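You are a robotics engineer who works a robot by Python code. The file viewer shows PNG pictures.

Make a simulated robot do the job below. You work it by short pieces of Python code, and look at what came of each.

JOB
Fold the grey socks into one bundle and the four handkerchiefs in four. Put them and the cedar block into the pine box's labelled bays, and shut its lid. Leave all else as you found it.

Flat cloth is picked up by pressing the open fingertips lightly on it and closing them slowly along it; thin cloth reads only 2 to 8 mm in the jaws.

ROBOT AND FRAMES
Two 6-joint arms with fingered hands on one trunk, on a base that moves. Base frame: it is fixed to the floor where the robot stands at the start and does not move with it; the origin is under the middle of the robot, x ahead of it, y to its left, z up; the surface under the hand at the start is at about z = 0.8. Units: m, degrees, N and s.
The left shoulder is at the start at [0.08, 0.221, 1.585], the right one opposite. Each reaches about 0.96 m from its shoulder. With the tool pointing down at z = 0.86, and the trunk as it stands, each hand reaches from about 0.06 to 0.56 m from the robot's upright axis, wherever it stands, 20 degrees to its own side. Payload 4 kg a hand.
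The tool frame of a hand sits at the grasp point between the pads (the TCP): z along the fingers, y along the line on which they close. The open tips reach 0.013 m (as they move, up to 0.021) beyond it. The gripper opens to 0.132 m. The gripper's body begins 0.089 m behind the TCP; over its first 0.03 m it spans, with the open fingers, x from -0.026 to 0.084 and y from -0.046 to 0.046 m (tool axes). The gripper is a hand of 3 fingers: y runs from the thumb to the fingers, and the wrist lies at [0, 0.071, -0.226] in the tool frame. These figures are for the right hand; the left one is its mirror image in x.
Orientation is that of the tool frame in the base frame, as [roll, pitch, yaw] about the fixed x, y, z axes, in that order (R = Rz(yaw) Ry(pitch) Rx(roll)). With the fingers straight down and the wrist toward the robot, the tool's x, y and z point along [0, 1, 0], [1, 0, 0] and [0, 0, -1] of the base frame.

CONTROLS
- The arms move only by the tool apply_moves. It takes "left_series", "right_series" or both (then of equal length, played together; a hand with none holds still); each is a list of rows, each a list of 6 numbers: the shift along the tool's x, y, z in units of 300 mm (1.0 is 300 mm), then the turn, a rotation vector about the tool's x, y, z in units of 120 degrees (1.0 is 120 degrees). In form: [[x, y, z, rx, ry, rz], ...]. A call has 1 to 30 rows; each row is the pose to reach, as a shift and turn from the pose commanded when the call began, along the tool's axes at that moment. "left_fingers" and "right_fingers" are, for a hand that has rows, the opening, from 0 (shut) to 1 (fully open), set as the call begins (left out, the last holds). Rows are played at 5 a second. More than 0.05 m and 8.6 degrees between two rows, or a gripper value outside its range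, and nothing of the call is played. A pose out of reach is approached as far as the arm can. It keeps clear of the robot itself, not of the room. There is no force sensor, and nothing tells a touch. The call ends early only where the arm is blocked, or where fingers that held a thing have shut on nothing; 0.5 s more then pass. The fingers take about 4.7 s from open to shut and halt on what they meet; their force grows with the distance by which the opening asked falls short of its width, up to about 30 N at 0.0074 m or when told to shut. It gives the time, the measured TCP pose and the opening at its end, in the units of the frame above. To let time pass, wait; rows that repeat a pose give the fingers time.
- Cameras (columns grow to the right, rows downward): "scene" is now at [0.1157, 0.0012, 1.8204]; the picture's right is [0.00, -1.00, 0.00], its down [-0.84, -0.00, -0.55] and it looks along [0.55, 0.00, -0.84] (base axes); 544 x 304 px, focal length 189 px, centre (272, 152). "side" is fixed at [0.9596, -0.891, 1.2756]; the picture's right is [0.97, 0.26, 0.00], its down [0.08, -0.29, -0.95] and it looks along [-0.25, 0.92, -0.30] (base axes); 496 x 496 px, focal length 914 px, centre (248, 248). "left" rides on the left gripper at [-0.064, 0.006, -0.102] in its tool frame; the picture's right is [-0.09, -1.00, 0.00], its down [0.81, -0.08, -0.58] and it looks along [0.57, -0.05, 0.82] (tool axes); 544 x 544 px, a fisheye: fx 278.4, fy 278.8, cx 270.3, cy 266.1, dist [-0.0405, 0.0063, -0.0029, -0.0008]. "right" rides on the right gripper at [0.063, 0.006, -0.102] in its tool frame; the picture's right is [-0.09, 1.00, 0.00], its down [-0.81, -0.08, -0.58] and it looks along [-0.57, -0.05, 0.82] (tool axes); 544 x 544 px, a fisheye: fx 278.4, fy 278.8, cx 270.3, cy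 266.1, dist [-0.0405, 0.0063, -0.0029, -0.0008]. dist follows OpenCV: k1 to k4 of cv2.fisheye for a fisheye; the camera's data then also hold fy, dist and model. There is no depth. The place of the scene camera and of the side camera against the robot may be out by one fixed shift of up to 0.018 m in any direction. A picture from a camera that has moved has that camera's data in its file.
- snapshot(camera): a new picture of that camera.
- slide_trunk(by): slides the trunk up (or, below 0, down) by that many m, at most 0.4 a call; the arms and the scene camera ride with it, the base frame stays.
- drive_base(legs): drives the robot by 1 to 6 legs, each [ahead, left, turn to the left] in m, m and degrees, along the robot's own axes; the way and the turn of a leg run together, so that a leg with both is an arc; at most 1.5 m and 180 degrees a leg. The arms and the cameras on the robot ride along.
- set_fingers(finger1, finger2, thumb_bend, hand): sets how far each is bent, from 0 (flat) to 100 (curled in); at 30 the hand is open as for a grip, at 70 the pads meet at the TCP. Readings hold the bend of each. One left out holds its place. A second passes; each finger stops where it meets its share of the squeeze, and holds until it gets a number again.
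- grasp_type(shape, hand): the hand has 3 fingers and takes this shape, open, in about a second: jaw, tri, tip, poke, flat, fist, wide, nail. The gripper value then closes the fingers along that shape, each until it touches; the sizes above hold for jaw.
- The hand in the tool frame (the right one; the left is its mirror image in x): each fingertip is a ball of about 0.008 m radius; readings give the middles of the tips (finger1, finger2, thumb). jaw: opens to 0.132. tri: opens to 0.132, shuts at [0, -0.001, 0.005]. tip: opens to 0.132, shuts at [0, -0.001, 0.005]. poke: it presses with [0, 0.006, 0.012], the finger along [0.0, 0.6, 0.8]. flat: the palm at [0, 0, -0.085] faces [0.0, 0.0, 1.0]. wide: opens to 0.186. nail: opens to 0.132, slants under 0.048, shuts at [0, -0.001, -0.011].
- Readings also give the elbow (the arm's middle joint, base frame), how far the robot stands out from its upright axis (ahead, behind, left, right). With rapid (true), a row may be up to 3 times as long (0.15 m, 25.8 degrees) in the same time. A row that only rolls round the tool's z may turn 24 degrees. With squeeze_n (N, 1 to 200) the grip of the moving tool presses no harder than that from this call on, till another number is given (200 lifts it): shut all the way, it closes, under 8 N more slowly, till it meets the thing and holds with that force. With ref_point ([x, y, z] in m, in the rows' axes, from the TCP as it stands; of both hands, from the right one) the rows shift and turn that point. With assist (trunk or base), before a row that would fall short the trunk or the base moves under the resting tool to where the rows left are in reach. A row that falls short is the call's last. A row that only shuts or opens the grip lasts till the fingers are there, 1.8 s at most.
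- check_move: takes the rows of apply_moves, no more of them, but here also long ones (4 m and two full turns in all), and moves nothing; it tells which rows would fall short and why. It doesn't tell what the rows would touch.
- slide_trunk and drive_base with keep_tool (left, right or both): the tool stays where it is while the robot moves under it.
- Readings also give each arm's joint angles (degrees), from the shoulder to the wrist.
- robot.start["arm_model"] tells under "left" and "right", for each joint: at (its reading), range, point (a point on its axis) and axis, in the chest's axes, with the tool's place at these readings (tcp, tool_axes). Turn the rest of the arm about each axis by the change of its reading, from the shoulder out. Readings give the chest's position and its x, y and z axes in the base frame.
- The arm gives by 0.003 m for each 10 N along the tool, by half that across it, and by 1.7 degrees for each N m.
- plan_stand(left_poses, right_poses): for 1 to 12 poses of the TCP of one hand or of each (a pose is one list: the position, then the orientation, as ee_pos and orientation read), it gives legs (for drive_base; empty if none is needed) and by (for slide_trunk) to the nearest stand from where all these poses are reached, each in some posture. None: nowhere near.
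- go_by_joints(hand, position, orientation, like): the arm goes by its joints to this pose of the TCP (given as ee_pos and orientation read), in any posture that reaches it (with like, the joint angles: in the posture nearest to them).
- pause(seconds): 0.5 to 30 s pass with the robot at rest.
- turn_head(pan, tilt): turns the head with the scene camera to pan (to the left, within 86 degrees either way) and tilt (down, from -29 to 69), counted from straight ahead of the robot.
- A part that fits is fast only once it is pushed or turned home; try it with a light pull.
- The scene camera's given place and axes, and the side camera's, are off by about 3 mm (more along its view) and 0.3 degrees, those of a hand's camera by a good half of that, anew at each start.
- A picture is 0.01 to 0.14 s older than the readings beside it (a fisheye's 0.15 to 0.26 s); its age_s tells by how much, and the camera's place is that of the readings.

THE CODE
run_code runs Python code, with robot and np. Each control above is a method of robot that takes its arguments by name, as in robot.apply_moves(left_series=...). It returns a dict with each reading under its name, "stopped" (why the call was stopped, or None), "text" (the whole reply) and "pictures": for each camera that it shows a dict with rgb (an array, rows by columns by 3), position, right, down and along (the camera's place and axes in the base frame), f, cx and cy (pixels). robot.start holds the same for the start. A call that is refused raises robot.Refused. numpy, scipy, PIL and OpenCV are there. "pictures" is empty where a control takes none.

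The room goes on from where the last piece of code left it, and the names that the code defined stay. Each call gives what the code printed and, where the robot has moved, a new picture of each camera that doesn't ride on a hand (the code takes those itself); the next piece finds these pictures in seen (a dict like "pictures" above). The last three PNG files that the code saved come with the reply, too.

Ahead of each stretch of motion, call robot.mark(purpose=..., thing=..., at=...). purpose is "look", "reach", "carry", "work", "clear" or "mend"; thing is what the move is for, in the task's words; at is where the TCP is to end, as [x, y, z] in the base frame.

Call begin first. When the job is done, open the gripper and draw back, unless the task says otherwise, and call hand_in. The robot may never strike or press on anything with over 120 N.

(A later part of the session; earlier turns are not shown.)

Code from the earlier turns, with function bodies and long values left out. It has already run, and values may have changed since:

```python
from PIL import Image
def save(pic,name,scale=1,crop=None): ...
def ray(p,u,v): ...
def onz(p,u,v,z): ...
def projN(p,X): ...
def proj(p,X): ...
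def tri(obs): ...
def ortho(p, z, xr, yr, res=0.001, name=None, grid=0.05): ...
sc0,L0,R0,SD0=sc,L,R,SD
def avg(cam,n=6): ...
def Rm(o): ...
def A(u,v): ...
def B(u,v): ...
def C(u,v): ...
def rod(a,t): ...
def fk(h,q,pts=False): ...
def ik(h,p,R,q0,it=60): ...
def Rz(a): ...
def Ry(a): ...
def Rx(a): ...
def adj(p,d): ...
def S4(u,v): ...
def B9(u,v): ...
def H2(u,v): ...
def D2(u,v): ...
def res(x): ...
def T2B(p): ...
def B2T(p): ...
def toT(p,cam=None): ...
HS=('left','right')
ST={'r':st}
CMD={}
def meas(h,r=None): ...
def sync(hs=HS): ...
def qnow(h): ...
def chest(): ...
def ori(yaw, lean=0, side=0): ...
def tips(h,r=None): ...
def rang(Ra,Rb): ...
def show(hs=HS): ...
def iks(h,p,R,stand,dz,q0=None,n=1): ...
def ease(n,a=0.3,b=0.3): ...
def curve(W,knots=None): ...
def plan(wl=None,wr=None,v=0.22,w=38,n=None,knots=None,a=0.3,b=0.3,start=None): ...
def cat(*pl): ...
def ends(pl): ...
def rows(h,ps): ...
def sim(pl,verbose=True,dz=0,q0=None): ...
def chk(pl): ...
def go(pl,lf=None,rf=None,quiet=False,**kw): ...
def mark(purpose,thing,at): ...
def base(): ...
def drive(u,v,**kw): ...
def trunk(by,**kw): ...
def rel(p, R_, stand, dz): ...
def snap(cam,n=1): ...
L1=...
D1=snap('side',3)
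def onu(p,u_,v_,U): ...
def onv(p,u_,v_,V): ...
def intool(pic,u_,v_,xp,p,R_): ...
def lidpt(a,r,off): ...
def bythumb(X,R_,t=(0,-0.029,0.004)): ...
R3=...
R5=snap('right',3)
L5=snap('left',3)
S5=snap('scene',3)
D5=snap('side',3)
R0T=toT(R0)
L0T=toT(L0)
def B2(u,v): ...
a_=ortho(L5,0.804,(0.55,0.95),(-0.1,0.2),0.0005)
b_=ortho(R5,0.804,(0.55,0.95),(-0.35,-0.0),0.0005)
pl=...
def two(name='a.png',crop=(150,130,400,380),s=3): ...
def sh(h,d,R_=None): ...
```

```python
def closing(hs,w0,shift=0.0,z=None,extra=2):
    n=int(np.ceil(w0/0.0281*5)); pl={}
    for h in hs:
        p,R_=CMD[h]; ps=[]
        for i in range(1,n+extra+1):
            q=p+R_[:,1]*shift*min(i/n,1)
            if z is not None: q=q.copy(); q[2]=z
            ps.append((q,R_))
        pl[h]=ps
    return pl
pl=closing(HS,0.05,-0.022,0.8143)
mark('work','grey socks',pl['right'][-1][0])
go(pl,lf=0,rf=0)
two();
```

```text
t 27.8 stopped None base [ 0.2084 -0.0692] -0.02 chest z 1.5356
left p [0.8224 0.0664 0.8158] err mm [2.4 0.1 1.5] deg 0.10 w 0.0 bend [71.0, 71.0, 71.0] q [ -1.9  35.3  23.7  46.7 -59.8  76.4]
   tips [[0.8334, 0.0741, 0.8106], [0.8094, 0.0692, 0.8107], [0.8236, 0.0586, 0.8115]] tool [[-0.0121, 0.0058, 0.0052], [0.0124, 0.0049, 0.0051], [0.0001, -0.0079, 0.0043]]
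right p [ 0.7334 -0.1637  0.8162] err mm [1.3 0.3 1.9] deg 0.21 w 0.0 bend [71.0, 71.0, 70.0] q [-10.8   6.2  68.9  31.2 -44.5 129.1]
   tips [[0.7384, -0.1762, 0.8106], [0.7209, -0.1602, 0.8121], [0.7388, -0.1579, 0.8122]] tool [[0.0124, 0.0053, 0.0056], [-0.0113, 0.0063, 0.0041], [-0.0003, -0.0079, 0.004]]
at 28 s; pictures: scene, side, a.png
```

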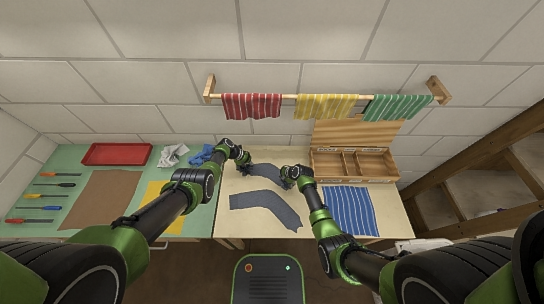

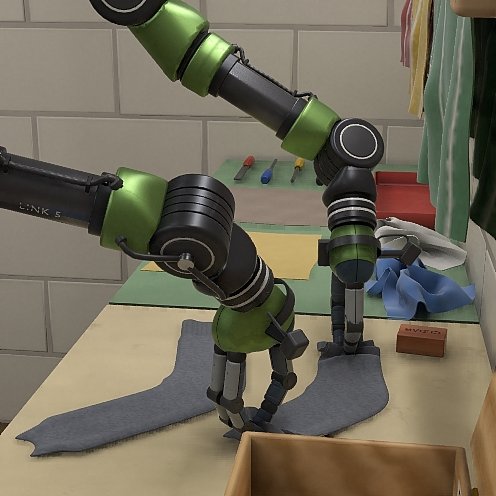

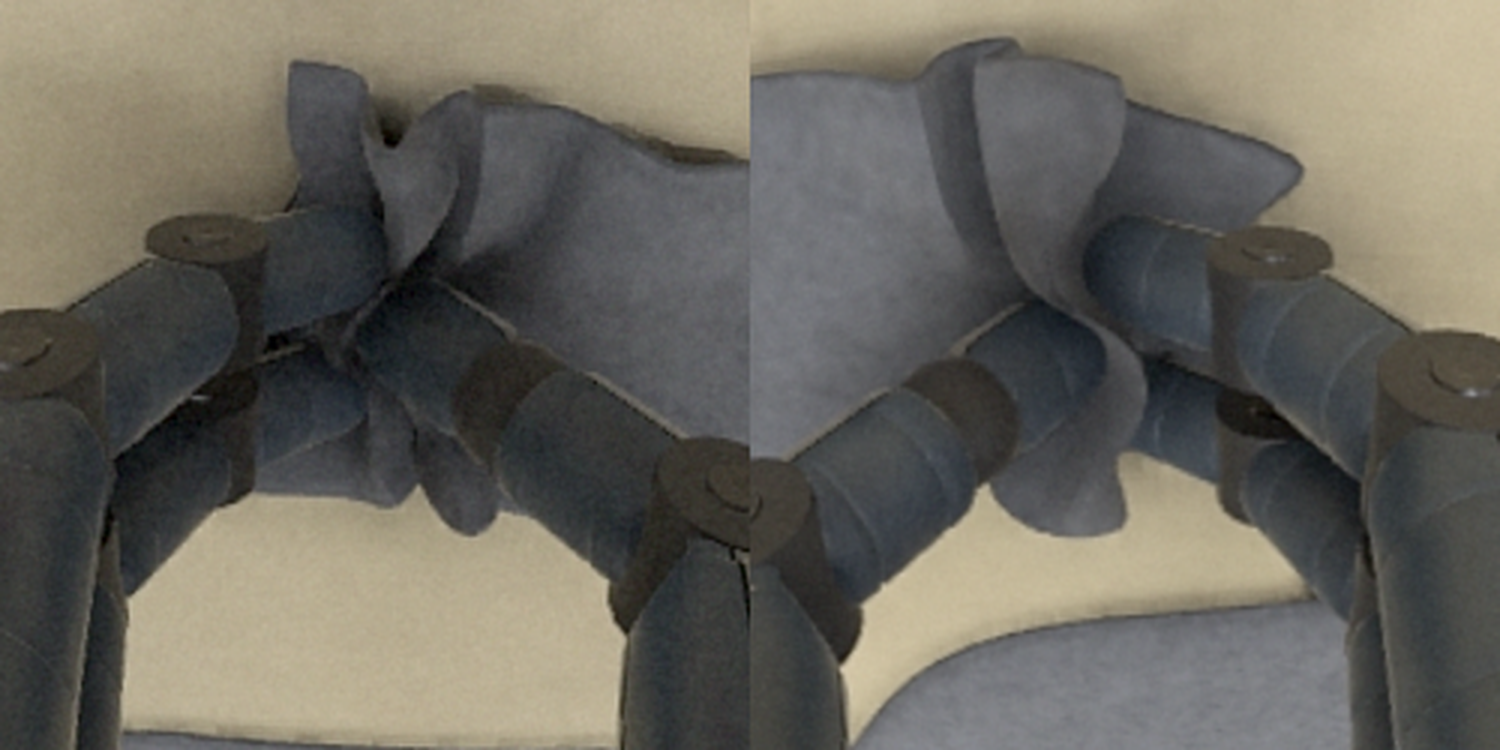

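```python
G0={h:CMD[h] for h in HS}
def both(ds): return [[(G0[h][0]+np.array(d),G0[h][1]) for d in ds] for h in HS]
pl=plan(*both([(0,0,0.04),(-0.02,0,0.10),(-0.07,0,0.125)]),v=0.10)
sim(pl)
mark('carry','grey socks',pl['right'][-1][0])
go(pl)
a,b=two(crop=(50,50,500,450),s=1.7)
D=snap('side',2); save(D,'b.png',3,(100,200,460,480))
```

```text
sim left n 12 margin 21 (0, array([ -2.,  36.,  23.,  47., -60.,  76.])) max joint step 9 err 0.0001 end [ -2.  11.  84.  39. -86. 102.]
sim right n 12 margin 28 (11, array([-13.,  -7., 105.,  22., -64., 144.])) max joint step 4 err 0.0000 end [-13.  -7. 105.  22. -64. 144.]
t 30.8 stopped None base [ 0.2084 -0.0692] -0.02 chest z 1.5356
left p [0.7507 0.0665 0.9395] err mm [0.7 0.2 0.2] deg 0.24 w 0.0 bend [71.0, 71.0, 71.0] q [ -2.2  10.4  84.6  38.9 -86.6 102.1]
   tips [[0.7617, 0.0742, 0.9343], [0.7377, 0.0693, 0.9344], [0.7519, 0.0587, 0.9352]] tool [[-0.0121, 0.0058, 0.0052], [0.0124, 0.0049, 0.0051], [0.0001, -0.0079, 0.0043]]
right p [ 0.6628 -0.1635  0.9393] err mm [ 0.8  0.4 -0. ] deg 0.16 w 0.0 bend [71.0, 71.0, 70.0] q [-13.1  -7.8 105.3  22.3 -63.7 144.2]
   tips [[0.6679, -0.176, 0.9337], [0.6504, -0.16, 0.9352], [0.6676, -0.159, 0.9349]] tool [[0.0124, 0.0053, 0.0056], [-0.0113, 0.0063, 0.0041], [0.0002, -0.0066, 0.0044]]
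at 32 s; pictures: scene, side, a.png, b.png
```

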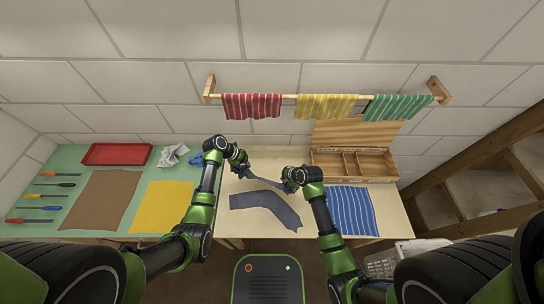

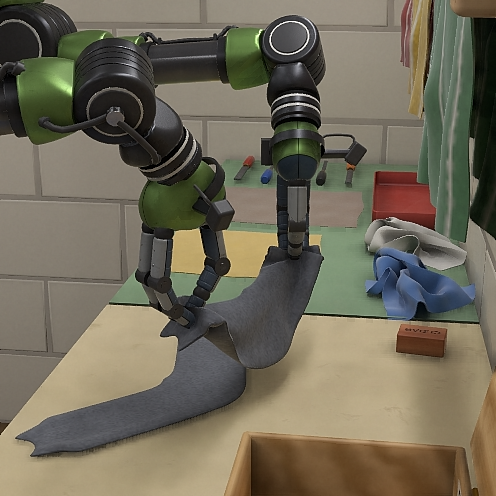

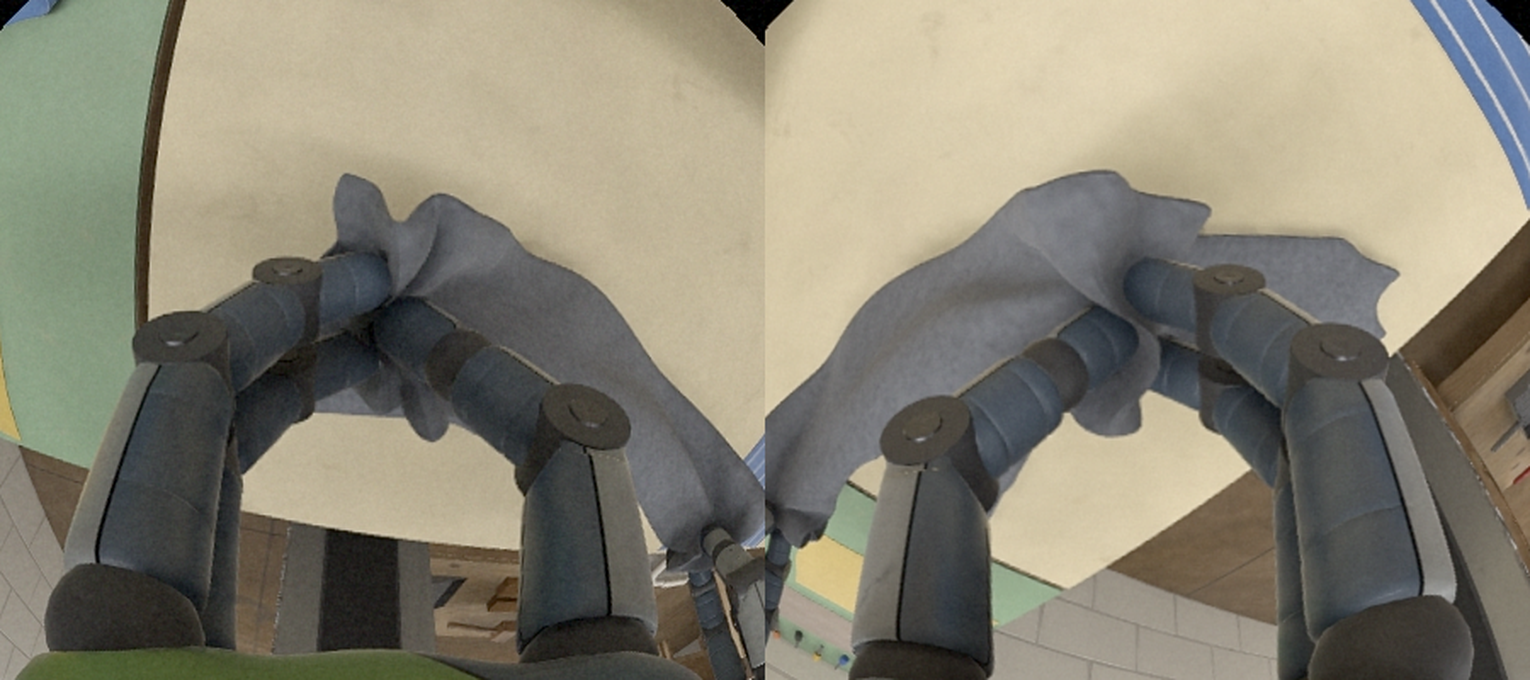

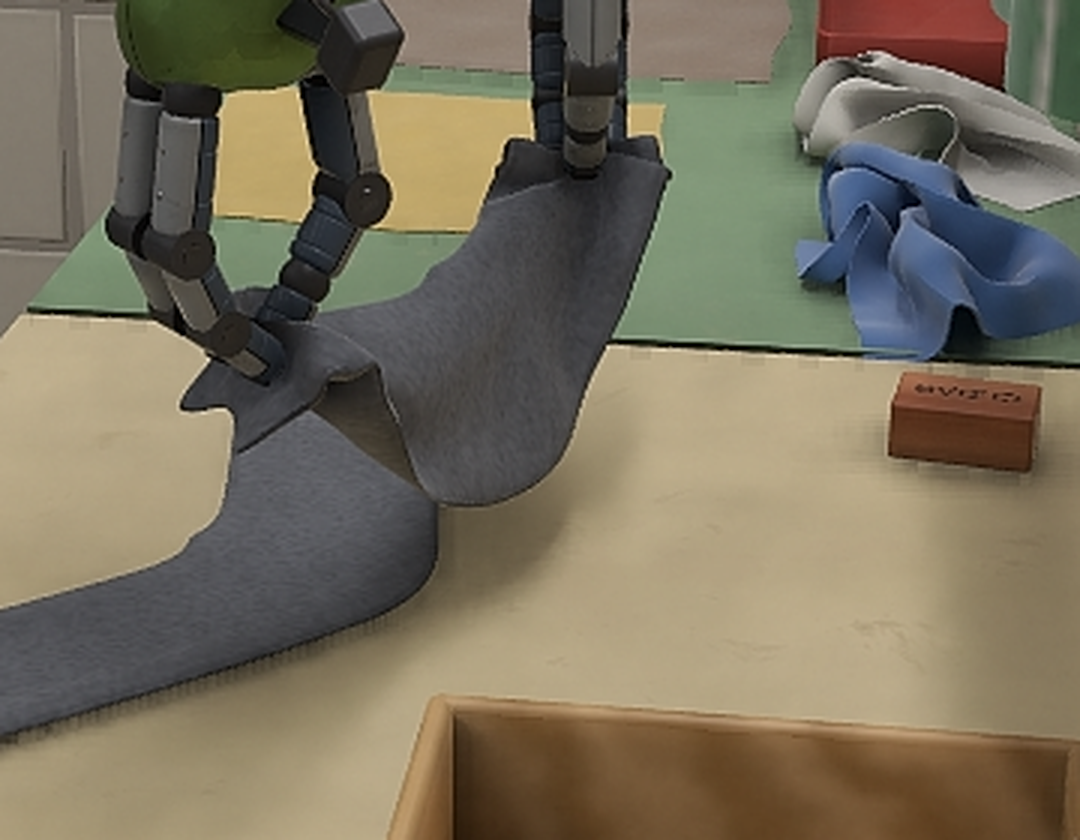

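```python
for V in (-0.04,-0.06,-0.08): print(onv(D,100+500/3,200+503/3,V).round(3),onv(D,100+560/3,200+460/3,V).round(3))
pl=plan(*both([(-0.098,0,0.098),(-0.112,0,0.080),(-0.145,0,0.052),(-0.167,0,0.022),(-0.1725,0,0.0045)]),v=0.07)
sim(pl)
mark('carry','grey socks',pl['right'][-1][0])
go(pl)
a,b=two(crop=(50,50,500,450),s=1.7)
D=snap('side',2); save(D,'b.png',3,(0,240,330,490))
```

```text
[ 0.727 -0.04   0.825] [ 0.751 -0.04   0.844]
[ 0.73  -0.06   0.834] [ 0.753 -0.06   0.853]
[ 0.733 -0.08   0.843] [ 0.755 -0.08   0.862]
sim left n 15 margin 29 (0, array([ -2.,  11.,  84.,  39., -86., 102.])) max joint step 2 err 0.0001 end [ -3.  -2.  79.  41. -72.  90.]
sim right n 15 margin 28 (0, array([-13.,  -8., 105.,  22., -63., 144.])) max joint step 2 err 0.0001 end [-19. -19.  94.  26. -41. 140.]
t 35.2 stopped None base [ 0.2084 -0.0692] -0.02 chest z 1.5357
left p [0.6481 0.0666 0.8192] err mm [0.5 0.3 0.4] deg 0.29 w 0.0 bend [71.0, 71.0, 71.0] q [ -2.8  -2.3  79.3  41.1 -72.4  90.9]
   tips [[0.659, 0.0743, 0.814], [0.635, 0.0694, 0.8142], [0.6492, 0.0588, 0.8149]] tool [[-0.0121, 0.0058, 0.0052], [0.0124, 0.0049, 0.0051], [0.0001, -0.0079, 0.0043]]
right p [ 0.5598 -0.1639  0.8193] err mm [0.2 0.1 0.5] deg 0.16 w 0.0 bend [71.0, 71.0, 70.0] q [-18.8 -19.4  94.6  25.7 -41.  139.3]
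   tips [[0.5648, -0.1764, 0.8137], [0.5473, -0.1603, 0.8152], [0.5646, -0.1593, 0.8149]] tool [[0.0124, 0.0053, 0.0056], [-0.0113, 0.0063, 0.0041], [0.0002, -0.0066, 0.0044]]
at 35 s; pictures: scene, side, a.png, b.png
```

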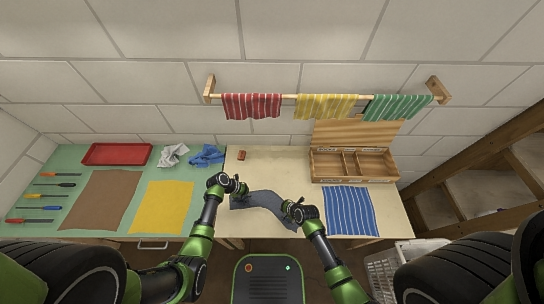

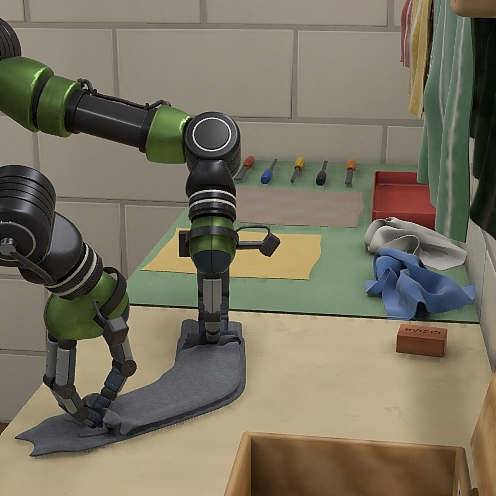

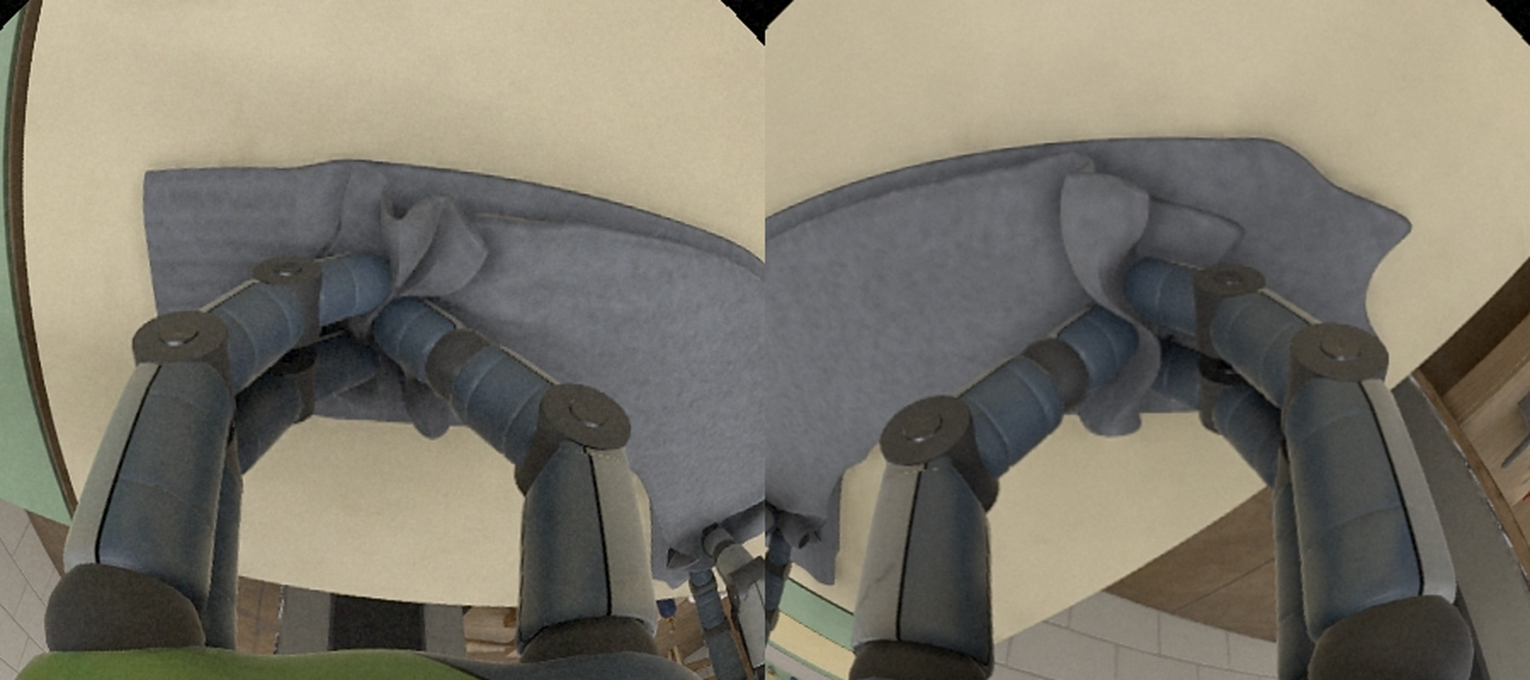

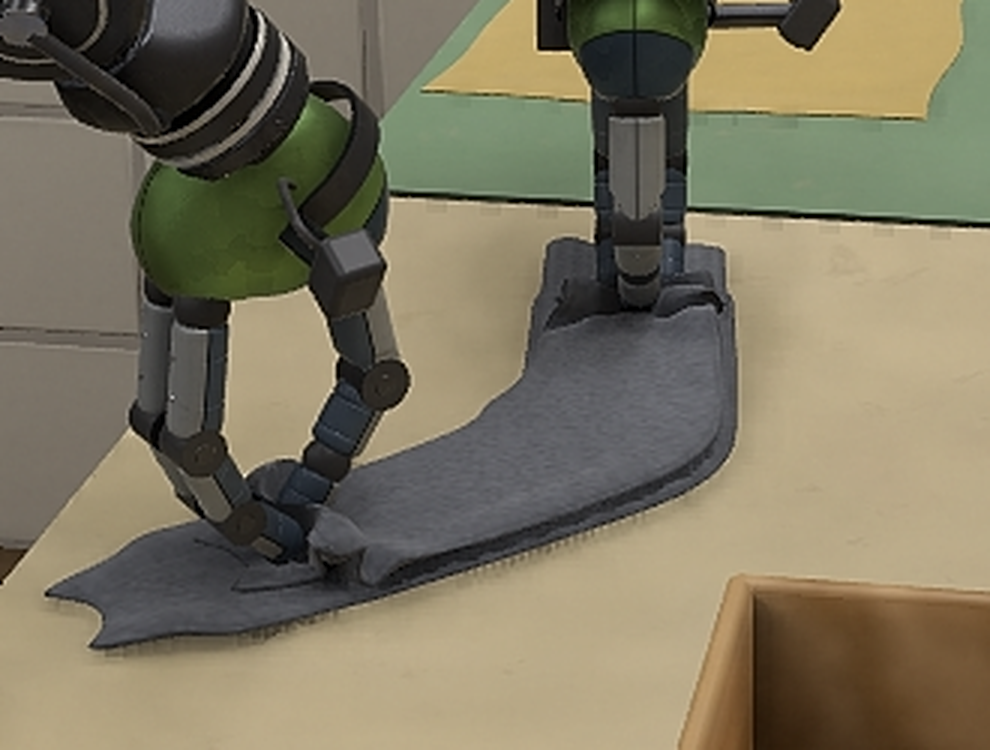

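```python
pl=closing(HS,0.05,+0.024,0.8178,extra=0)
mark('work','grey socks',pl['right'][-1][0])
go(pl,lf=0.05,rf=0.05)
a,b=two(crop=(50,50,500,450),s=1.7)
D=snap('side',2); save(D,'b.png',3,(0,240,330,490))
```

```text
t 37.6 stopped None base [ 0.2084 -0.0692] -0.02 chest z 1.5356
left p [0.6442 0.0901 0.8179] err mm [0.5 0.1 0.1] deg 0.28 w 0.0169 bend [67.0, 67.0, 65.0] q [  1.1  -2.8  79.6  41.1 -74.7  87.7]
   tips [[0.6535, 0.1062, 0.8128], [0.6296, 0.1008, 0.8137], [0.6464, 0.0748, 0.8146]] tool [[-0.0118, 0.0144, 0.0051], [0.0126, 0.0129, 0.0043], [0.0003, -0.0155, 0.0032]]
right p [ 0.5432 -0.1808  0.8181] err mm [0.6 0.1 0.3] deg 0.13 w 0.0169 bend [66.0, 67.0, 64.0] q [-15.8 -22.3  96.4  28.4 -41.4 134.8]
   tips [[0.5405, -0.1999, 0.8136], [0.5254, -0.1815, 0.8126], [0.5551, -0.169, 0.8151]] tool [[0.0116, 0.0154, 0.0045], [-0.0121, 0.013, 0.0055], [0.0001, -0.0168, 0.003]]
at 38 s; pictures: scene, side, a.png, b.png
```

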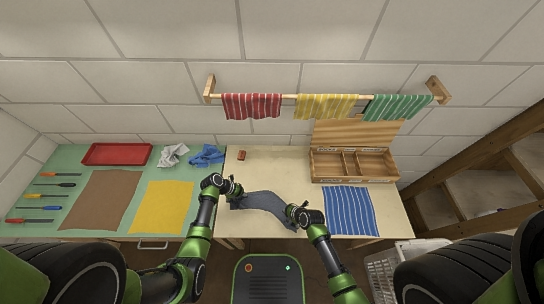

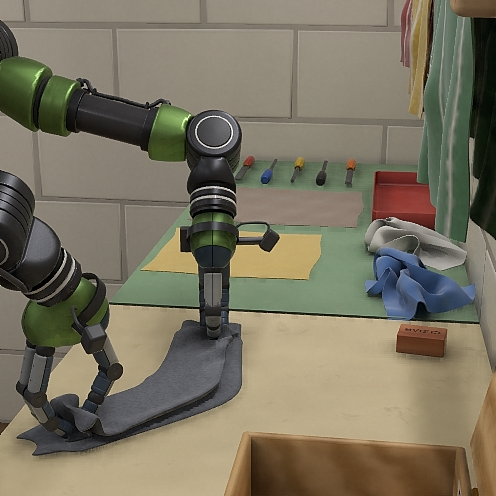

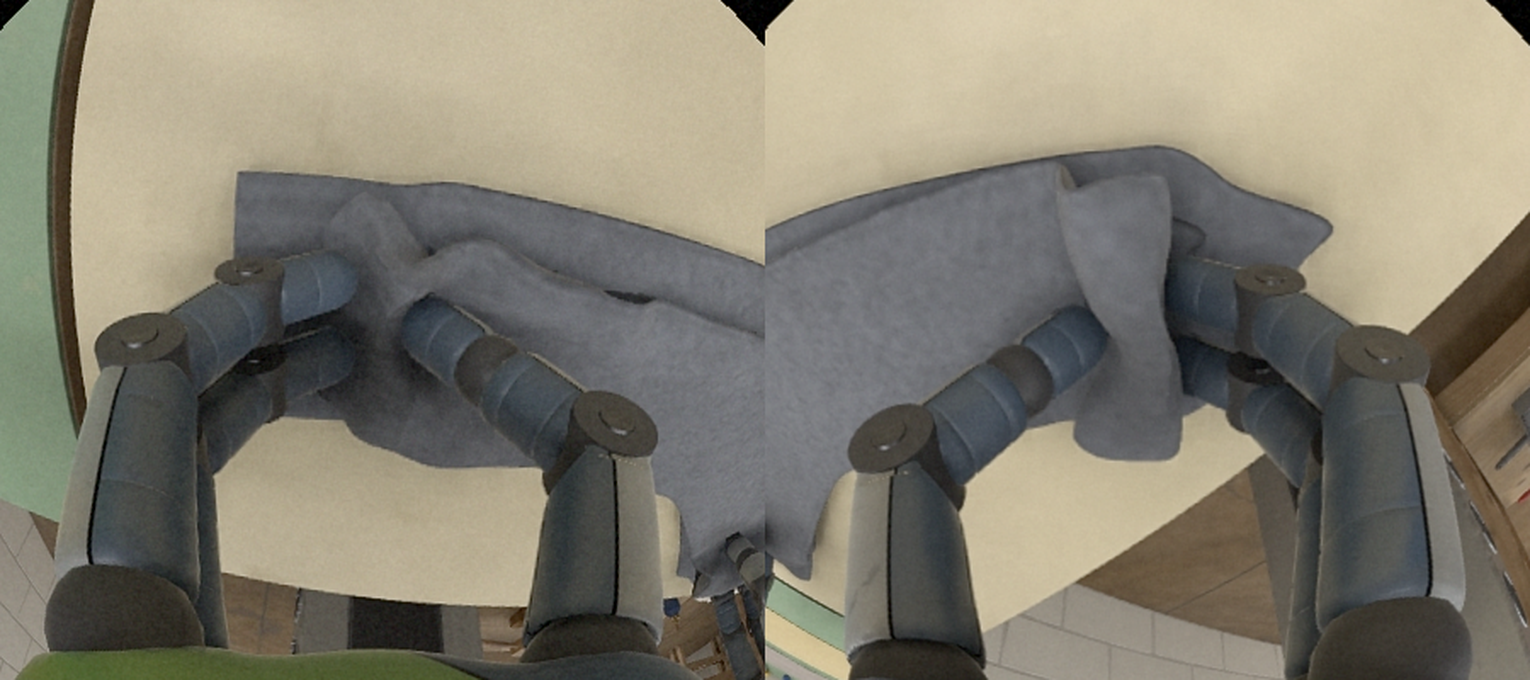

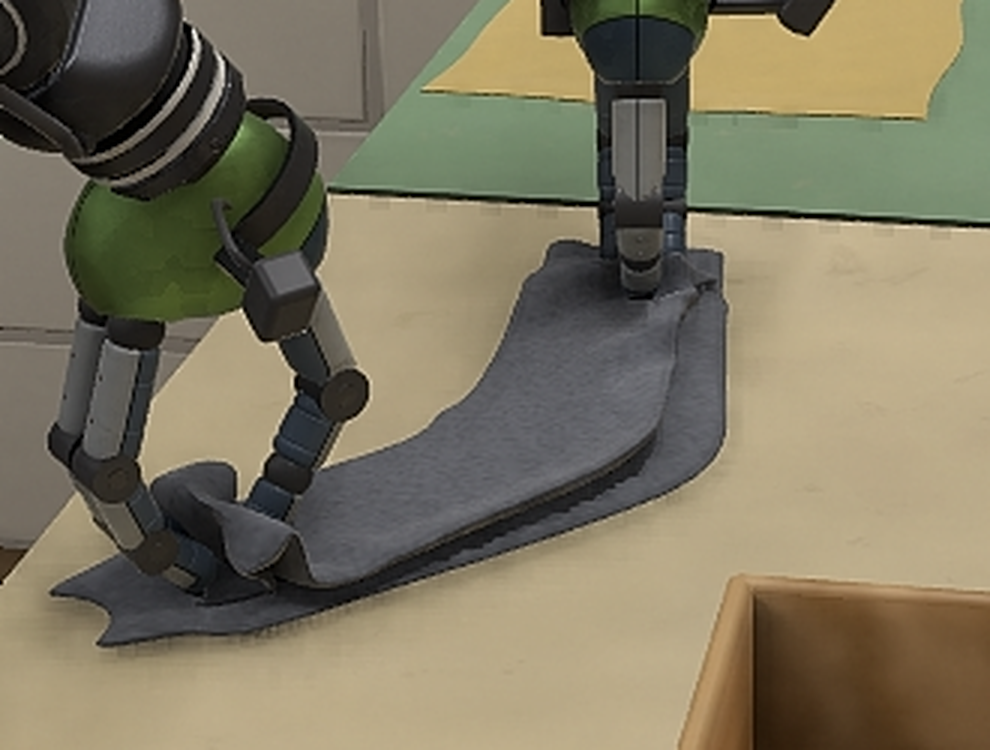

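```python
a,b=two(crop=(50,50,500,450),s=1.7)
c=robot.check_move(left_series=[[0,0,0,0,0,0]],right_series=[[0,0,0,0,0,0]]); print(c['text']); print(ST['r']['text'])
```

```text
every row is in reach
left fingertips at the last pose, as now bent (base frame): [[0.637, 0.182, 0.813], [0.614, 0.175, 0.813], [0.634, 0.149, 0.815]]
right fingertips at the last pose, as now bent (base frame): [[0.56, -0.137, 0.812], [0.542, -0.12, 0.812], [0.571, -0.103, 0.814]]
time_s: 37.6
left_ee_pos: [0.6292, 0.1649, 0.8179]
left_orientation: [179.8, -0.2, -164.0]
left_gripper_width: 0.0169
left_shape: jaw
left_bend: [67.0, 67.0, 65.0]
left_fingertips: [[-0.0118, 0.0144, 0.0051], [0.0126, 0.0129, 0.0043], [0.0003, -0.0155, 0.0032]]
left_joint angles: [1.1, -2.8, 0.0, 79.6, 41.1, -74.7, 87.7]
left_elbow: [0.288, 0.188, 1.159]
right_ee_pos: [0.5606, -0.116, 0.8181]
right_orientation: [-180.0, 0.1, -38.2]
right_gripper_width: 0.0169
right_shape: jaw
right_bend: [66.0, 67.0, 64.0]
right_fingertips: [[0.0116, 0.0154, 0.0045], [-0.0121, 0.013, 0.0055], [0.0001, -0.0168, 0.003]]
right_joint angles: [-15.8, -22.3, 0.0, 96.4, 28.4, -41.4, 134.8]
right_elbow: [0.222, -0.294, 1.174]
left joints allow a turn about the tool's z of: [280.0, -60.0]
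right joints allow a turn about the tool's z of: [10.0, -140.0]
trunk travel left (down, up): [-0.788, 0.052]
robot x, y, heading: [0.2151, -0.0443, 6.7]
stands out: [0.52, 0.29, 0.29, 0.31]
chest position: [0.2169, -0.0431, 1.5356]
chest axes: [[0.9931, 0.1173, -0.0009], [-0.1173, 0.9931, 0.0], [0.0009, 0.0001, 1.0]]
head pan, tilt: [0.1, 56.7]
at 39 s; pictures: scene, side, a.png
```

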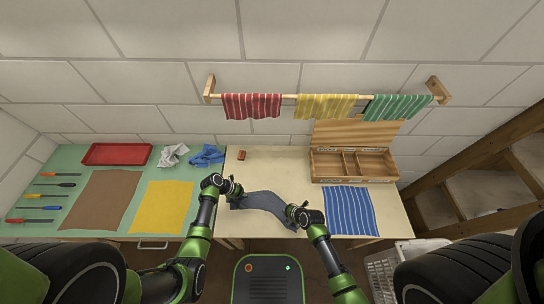

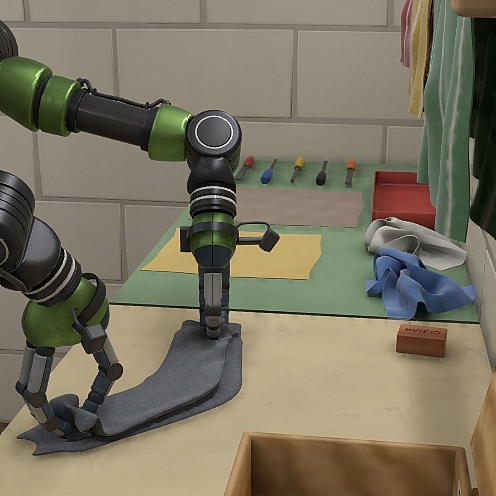

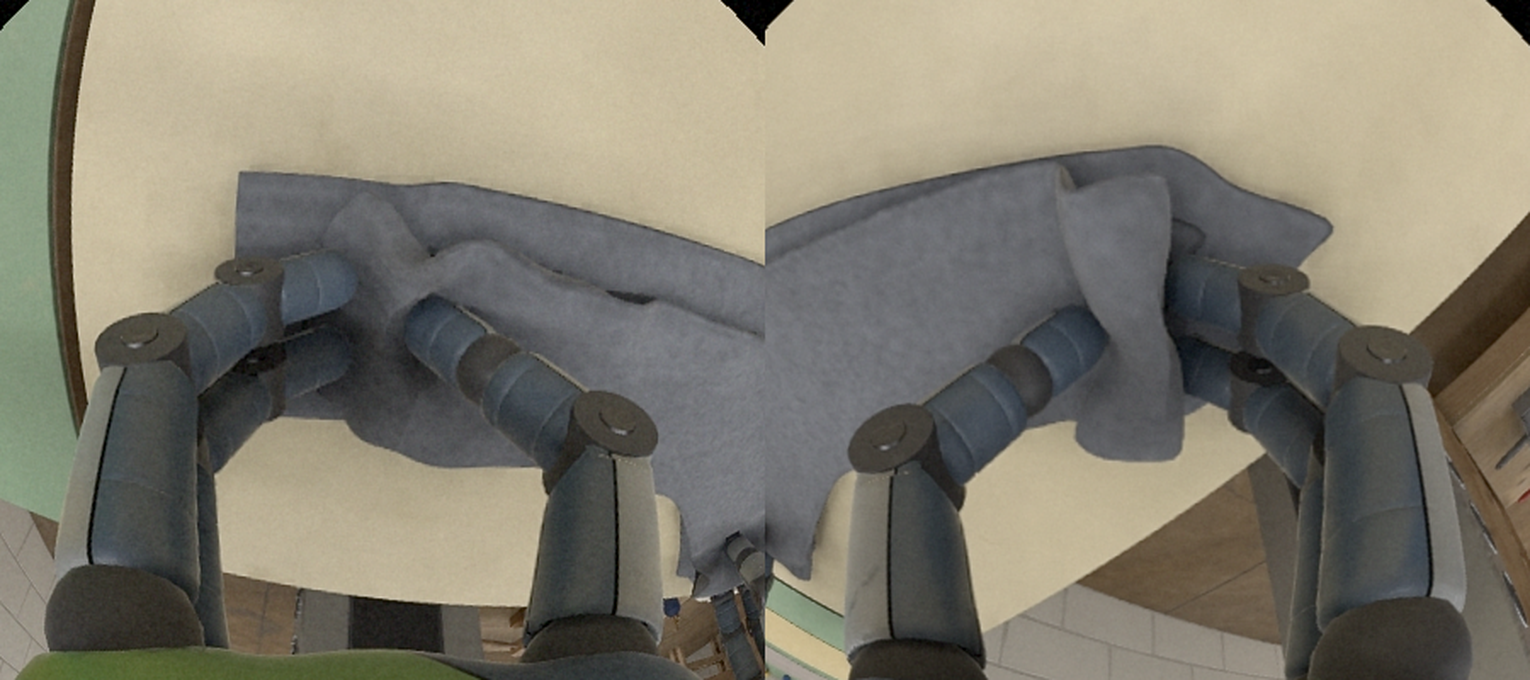

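```python
mark('work','grey socks',sh('right',[0,0,0.0015])[0])
pl=plan([sh('left',[0,0,0.0015])],[sh('right',[0,0,0.0015])],n=2)
pl={h:pl[h]+[pl[h][-1]]*3 for h in pl}
go(pl,lf=0.055,rf=0.055)
a,b=two(crop=(50,50,500,450),s=1.7)
D=snap('side',2); save(D,'b.png',3,(0,240,330,490))
```

```text
t 41.0 stopped None base [ 0.2084 -0.0692] -0.02 chest z 1.5356
left p [0.6439 0.0902 0.8191] err mm [ 0.2  0.3 -0.2] deg 0.28 w 0.0555 bend [53.0, 53.0, 53.0] q [  1.1  -3.   80.   41.1 -74.9  87.9]
   tips [[0.6499, 0.1274, 0.8139], [0.6261, 0.1241, 0.8142], [0.6493, 0.0538, 0.8152]] tool [[-0.0119, 0.0357, 0.0053], [0.0121, 0.0363, 0.0051], [0.0005, -0.0369, 0.0038]]
right p [ 0.5426 -0.1808  0.819 ] err mm [-0.   0.2 -0.3] deg 0.13 w 0.0549 bend [54.0, 53.0, 53.0] q [-15.9 -22.4  96.6  28.3 -41.5 135. ]
   tips [[0.5265, -0.2142, 0.814], [0.5091, -0.1964, 0.8147], [0.5681, -0.1552, 0.8142]] tool [[0.0122, 0.035, 0.005], [-0.0127, 0.0347, 0.0043], [0.0, -0.0361, 0.0048]]
at 41 s; pictures: scene, side, a.png, b.png
```

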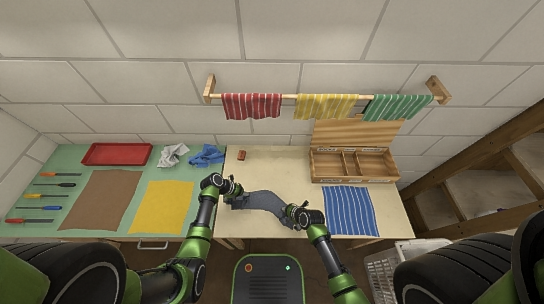

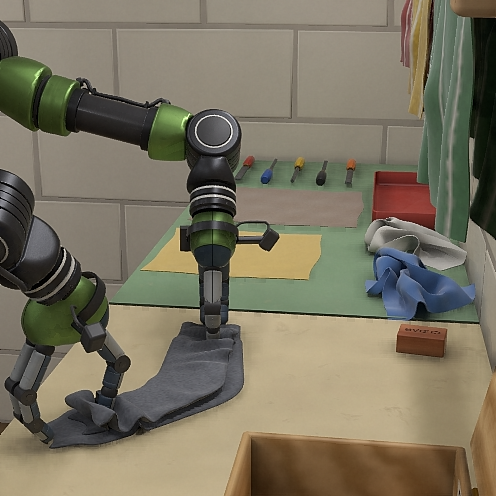

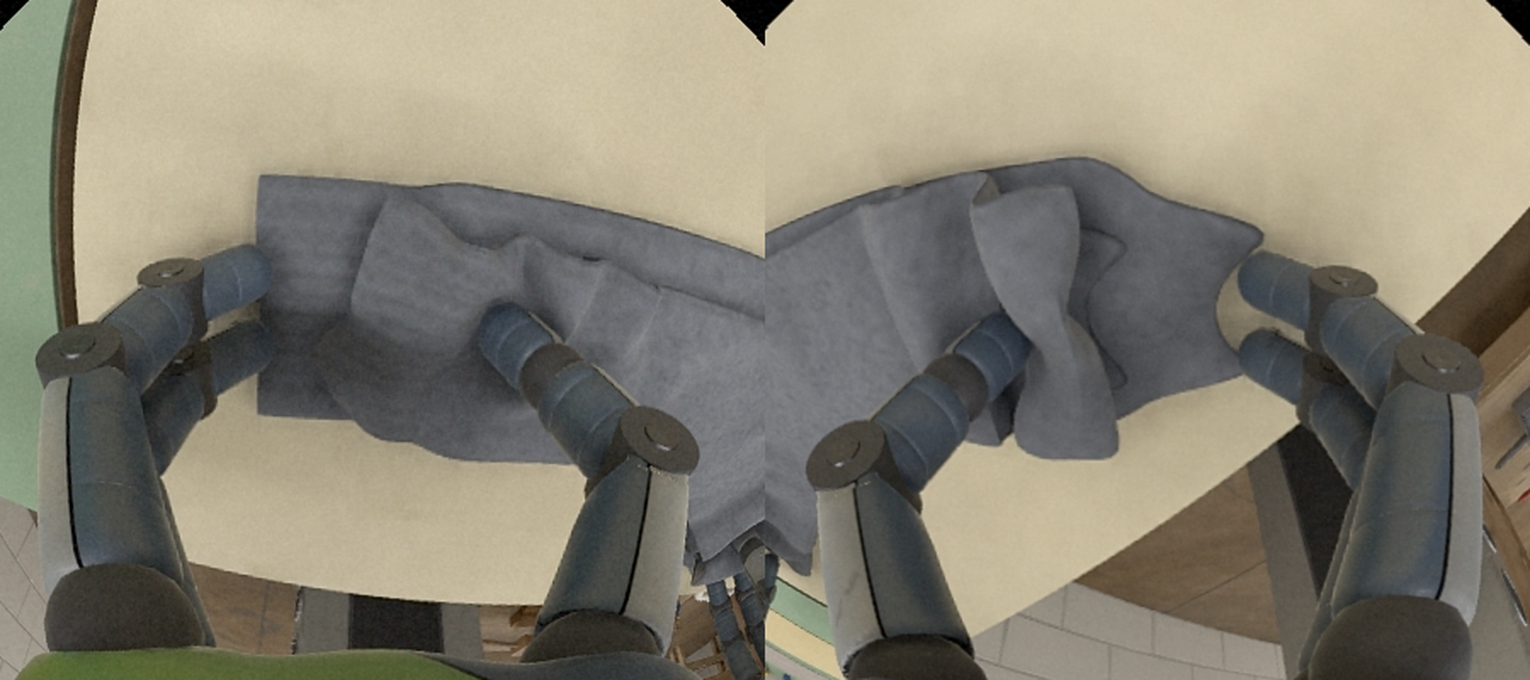

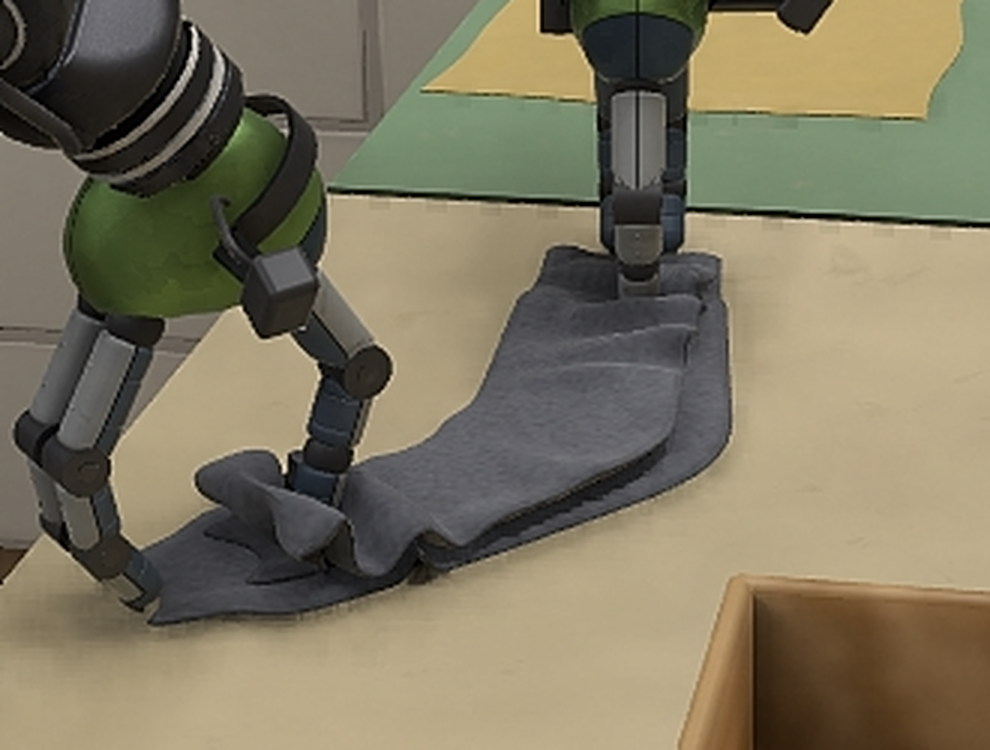

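```python
pl=plan([sh('left',[0,0.002,0.035]),(np.array([0.62,0.16,0.90]),ori(80,8)),(np.array([0.60,0.22,0.93]),ori(55,18))],
        [sh('right',[0,0,0.04]),(np.array([0.60,-0.12,0.885]),ori(-120)),(np.array([0.655,-0.055,0.88]),ori(-108))],v=0.15)
sim(pl)
mark('reach','grey socks',pl['right'][-1][0])
go(pl,rf=0.06,lf=0.04)
R6=snap('right',2); D=snap('side',2); save(D,'b.png',3,(0,240,330,490))
ortho(R6,0.805,(0.45,0.8),(-0.27,0.18),0.0004,'a.png'); ortho(D,0.805,(0.45,0.8),(-0.27,0.18),0.0004,'c.png');
```

```text
sim left n 12 margin 1 (11, array([  24.,  -11.,  107.,   28., -114.,   33.])) max joint step 9 err 0.0001 end [  24.  -11.  107.   28. -114.   33.]
sim right n 12 margin 33 (3, array([-17., -23., 106.,  25., -50., 139.])) max joint step 4 err 0.0000 end [-26.   1.  86.  32. -61. 124.]
t 44.2 stopped None base [ 0.2084 -0.0692] -0.02 chest z 1.5356
left p [0.6004 0.2204 0.9298] err mm [ 0.4  0.4 -0.2] deg 0.35 w 0.0393 bend [58.0, 58.0, 58.0] q [  24.2  -11.5  107.3   28.4 -114.    33.1]
   tips [[0.6267, 0.2363, 0.9334], [0.6083, 0.2501, 0.927], [0.5859, 0.1966, 0.921]] tool [[-0.0123, 0.028, 0.0045], [0.0116, 0.0281, 0.0049], [-0.0001, -0.029, 0.004]]
right p [ 0.6553 -0.0549  0.8797] err mm [ 0.3  0.1 -0.3] deg 0.43 w 0.0593 bend [52.0, 52.0, 52.0] q [-25.9   0.6  86.5  31.8 -61.1 125.1]
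   tips [[0.6552, -0.0936, 0.8742], [0.632, -0.0873, 0.8751], [0.6671, -0.0178, 0.8757]] tool [[0.0121, 0.0368, 0.0056], [-0.0119, 0.0381, 0.0048], [-0.0004, -0.0389, 0.0039]]
at 44 s; pictures: scene, side, b.png, a.png, c.png
```

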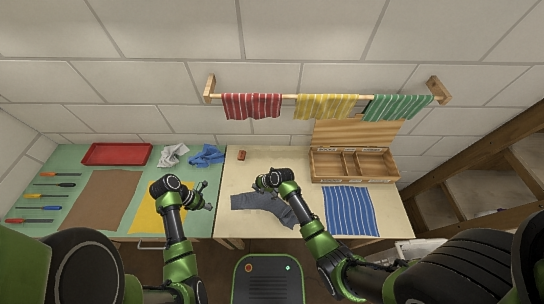

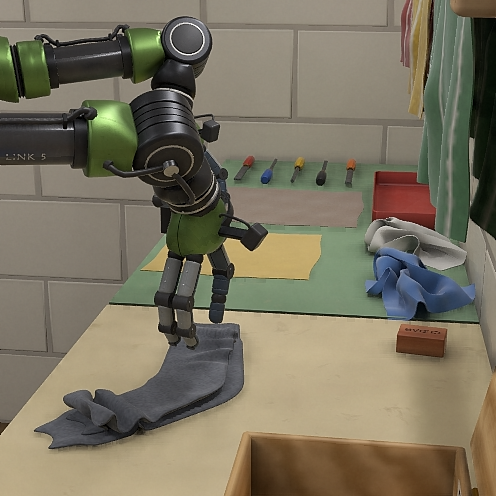

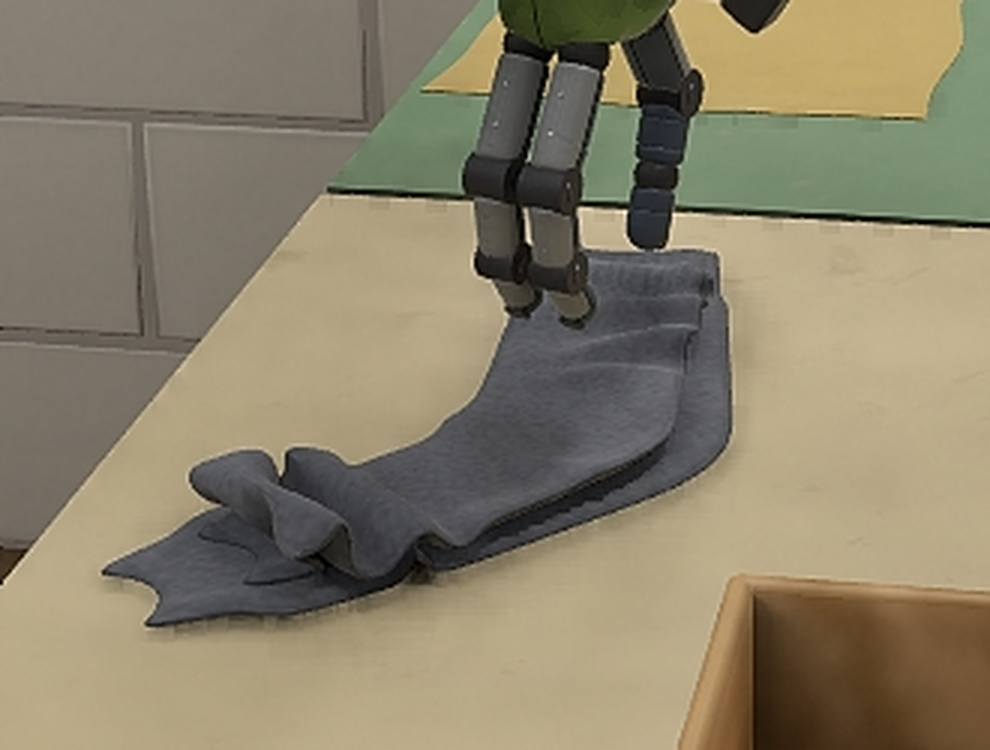

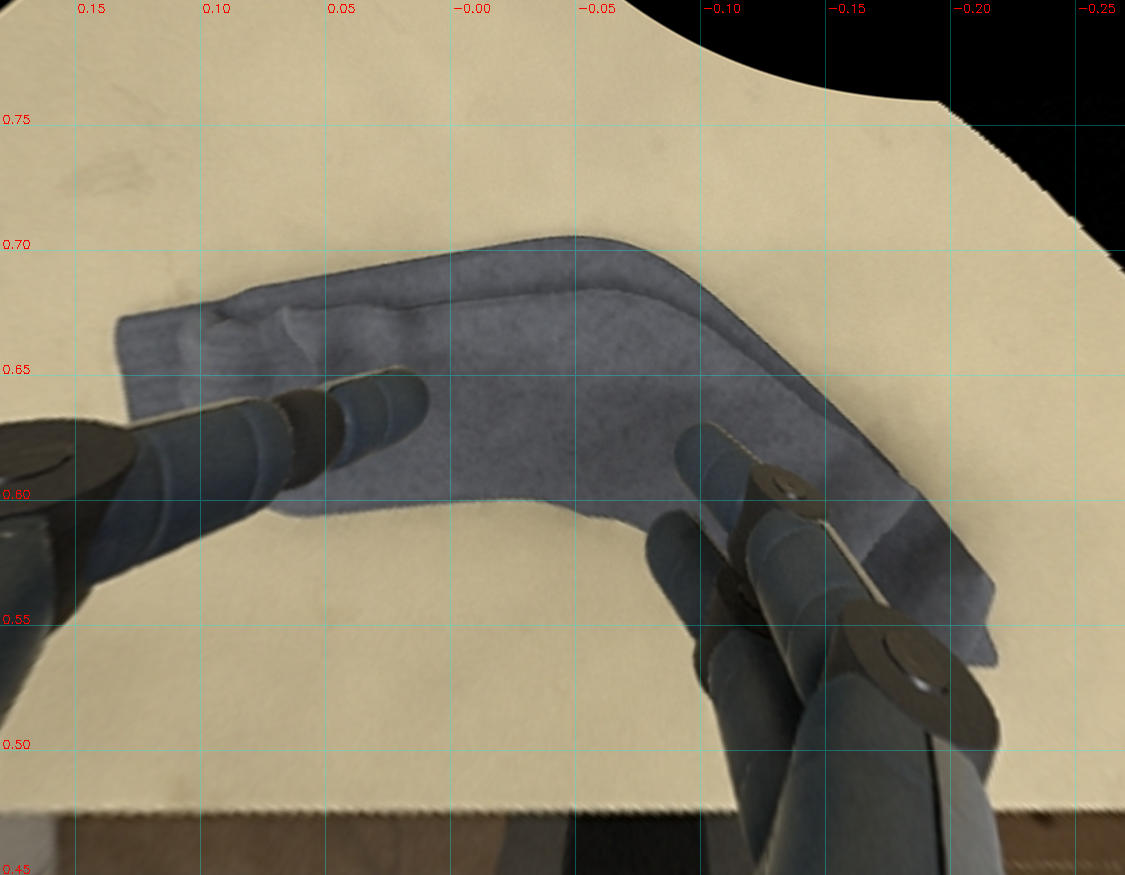

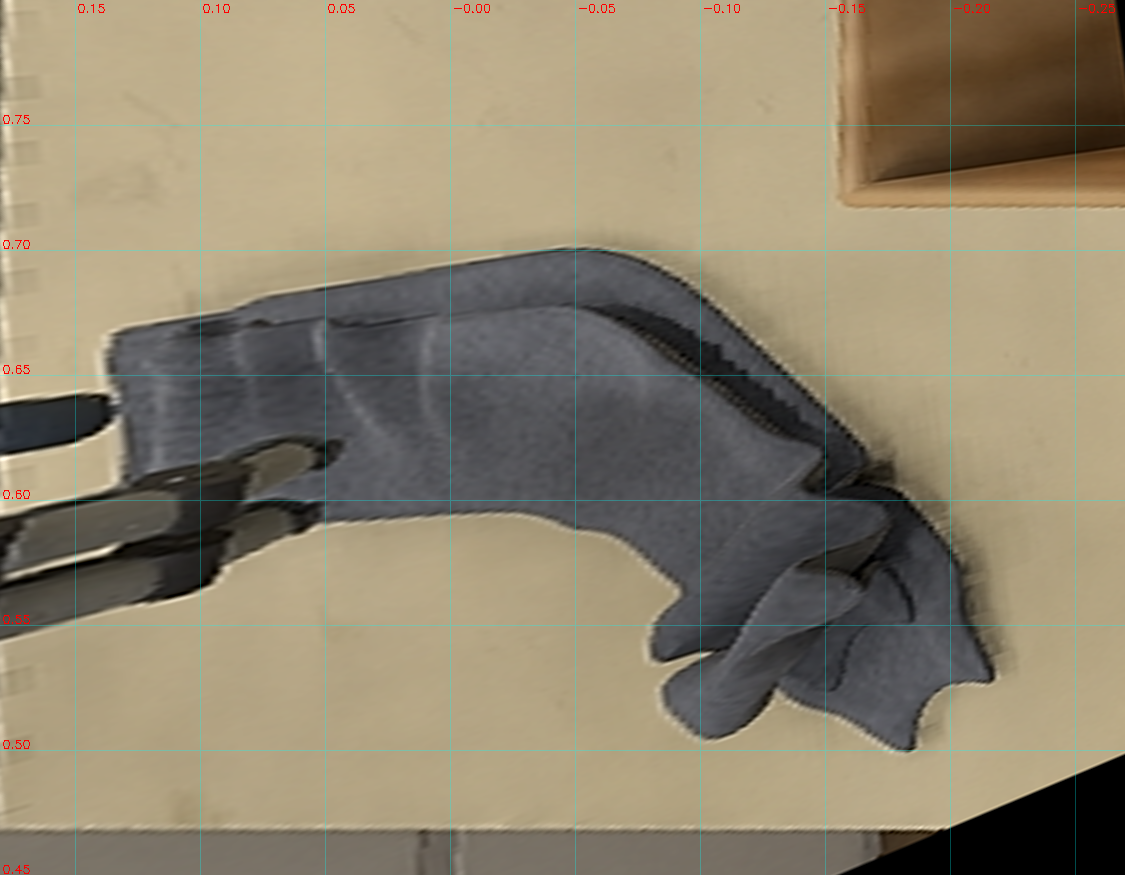

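```python
pl=plan(wr=[(np.array([0.646,-0.060,0.84]),ori(-108)),(np.array([0.646,-0.060,0.8166]),ori(-108))],v=0.08,b=0.6)
mark('reach','grey socks',pl['right'][-1][0])
go(pl)
mark('work','grey socks',pl['right'][-1][0])
go(closing(['right'],0.06,0,extra=1),rf=0)
def one(h='right',name='a.png',crop=(70,70,470,430),s=2.5,n=1):
    a=snap(h,n); im=a['rgb'][crop[1]:crop[3],crop[0]:crop[2]]; im=(255*(im/255.)**0.75).astype(np.uint8)
    Image.fromarray(im).resize((int(im.shape[1]*s),int(im.shape[0]*s)),Image.LANCZOS).save(name); return a
one(); D=snap('side',2); save(D,'b.png',3,(0,240,330,490))
```

```text
t 45.8 stopped None base [ 0.2084 -0.0692] -0.02 chest z 1.5357
right p [ 0.6471 -0.06    0.8181] err mm [1.1 0.  1.5] deg 0.43 w 0.0595 bend [52.0, 52.0, 52.0] q [-25.7   1.7  74.7  35.8 -52.2 117.8]
   tips [[0.6462, -0.1, 0.8132], [0.6238, -0.0924, 0.8135], [0.659, -0.0229, 0.8141]] tool [[0.0117, 0.0383, 0.005], [-0.0119, 0.0381, 0.0048], [-0.0004, -0.0389, 0.0039]]
t 51.1 stopped None base [ 0.2084 -0.0692] -0.02 chest z 1.5356
right p [ 0.6476 -0.0604  0.8184] err mm [ 1.6 -0.4  1.8] deg 0.13 w 0.0006 bend [70.0, 70.0, 68.0] q [-25.6   1.6  74.8  36.  -52.3 117.2]
   tips [[0.6569, -0.0711, 0.8124], [0.6338, -0.063, 0.8126], [0.652, -0.049, 0.8139]] tool [[0.0122, 0.0073, 0.006], [-0.0123, 0.0067, 0.0058], [0.0007, -0.0122, 0.0045]]
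at 51 s; pictures: scene, side, a.png, b.png
```

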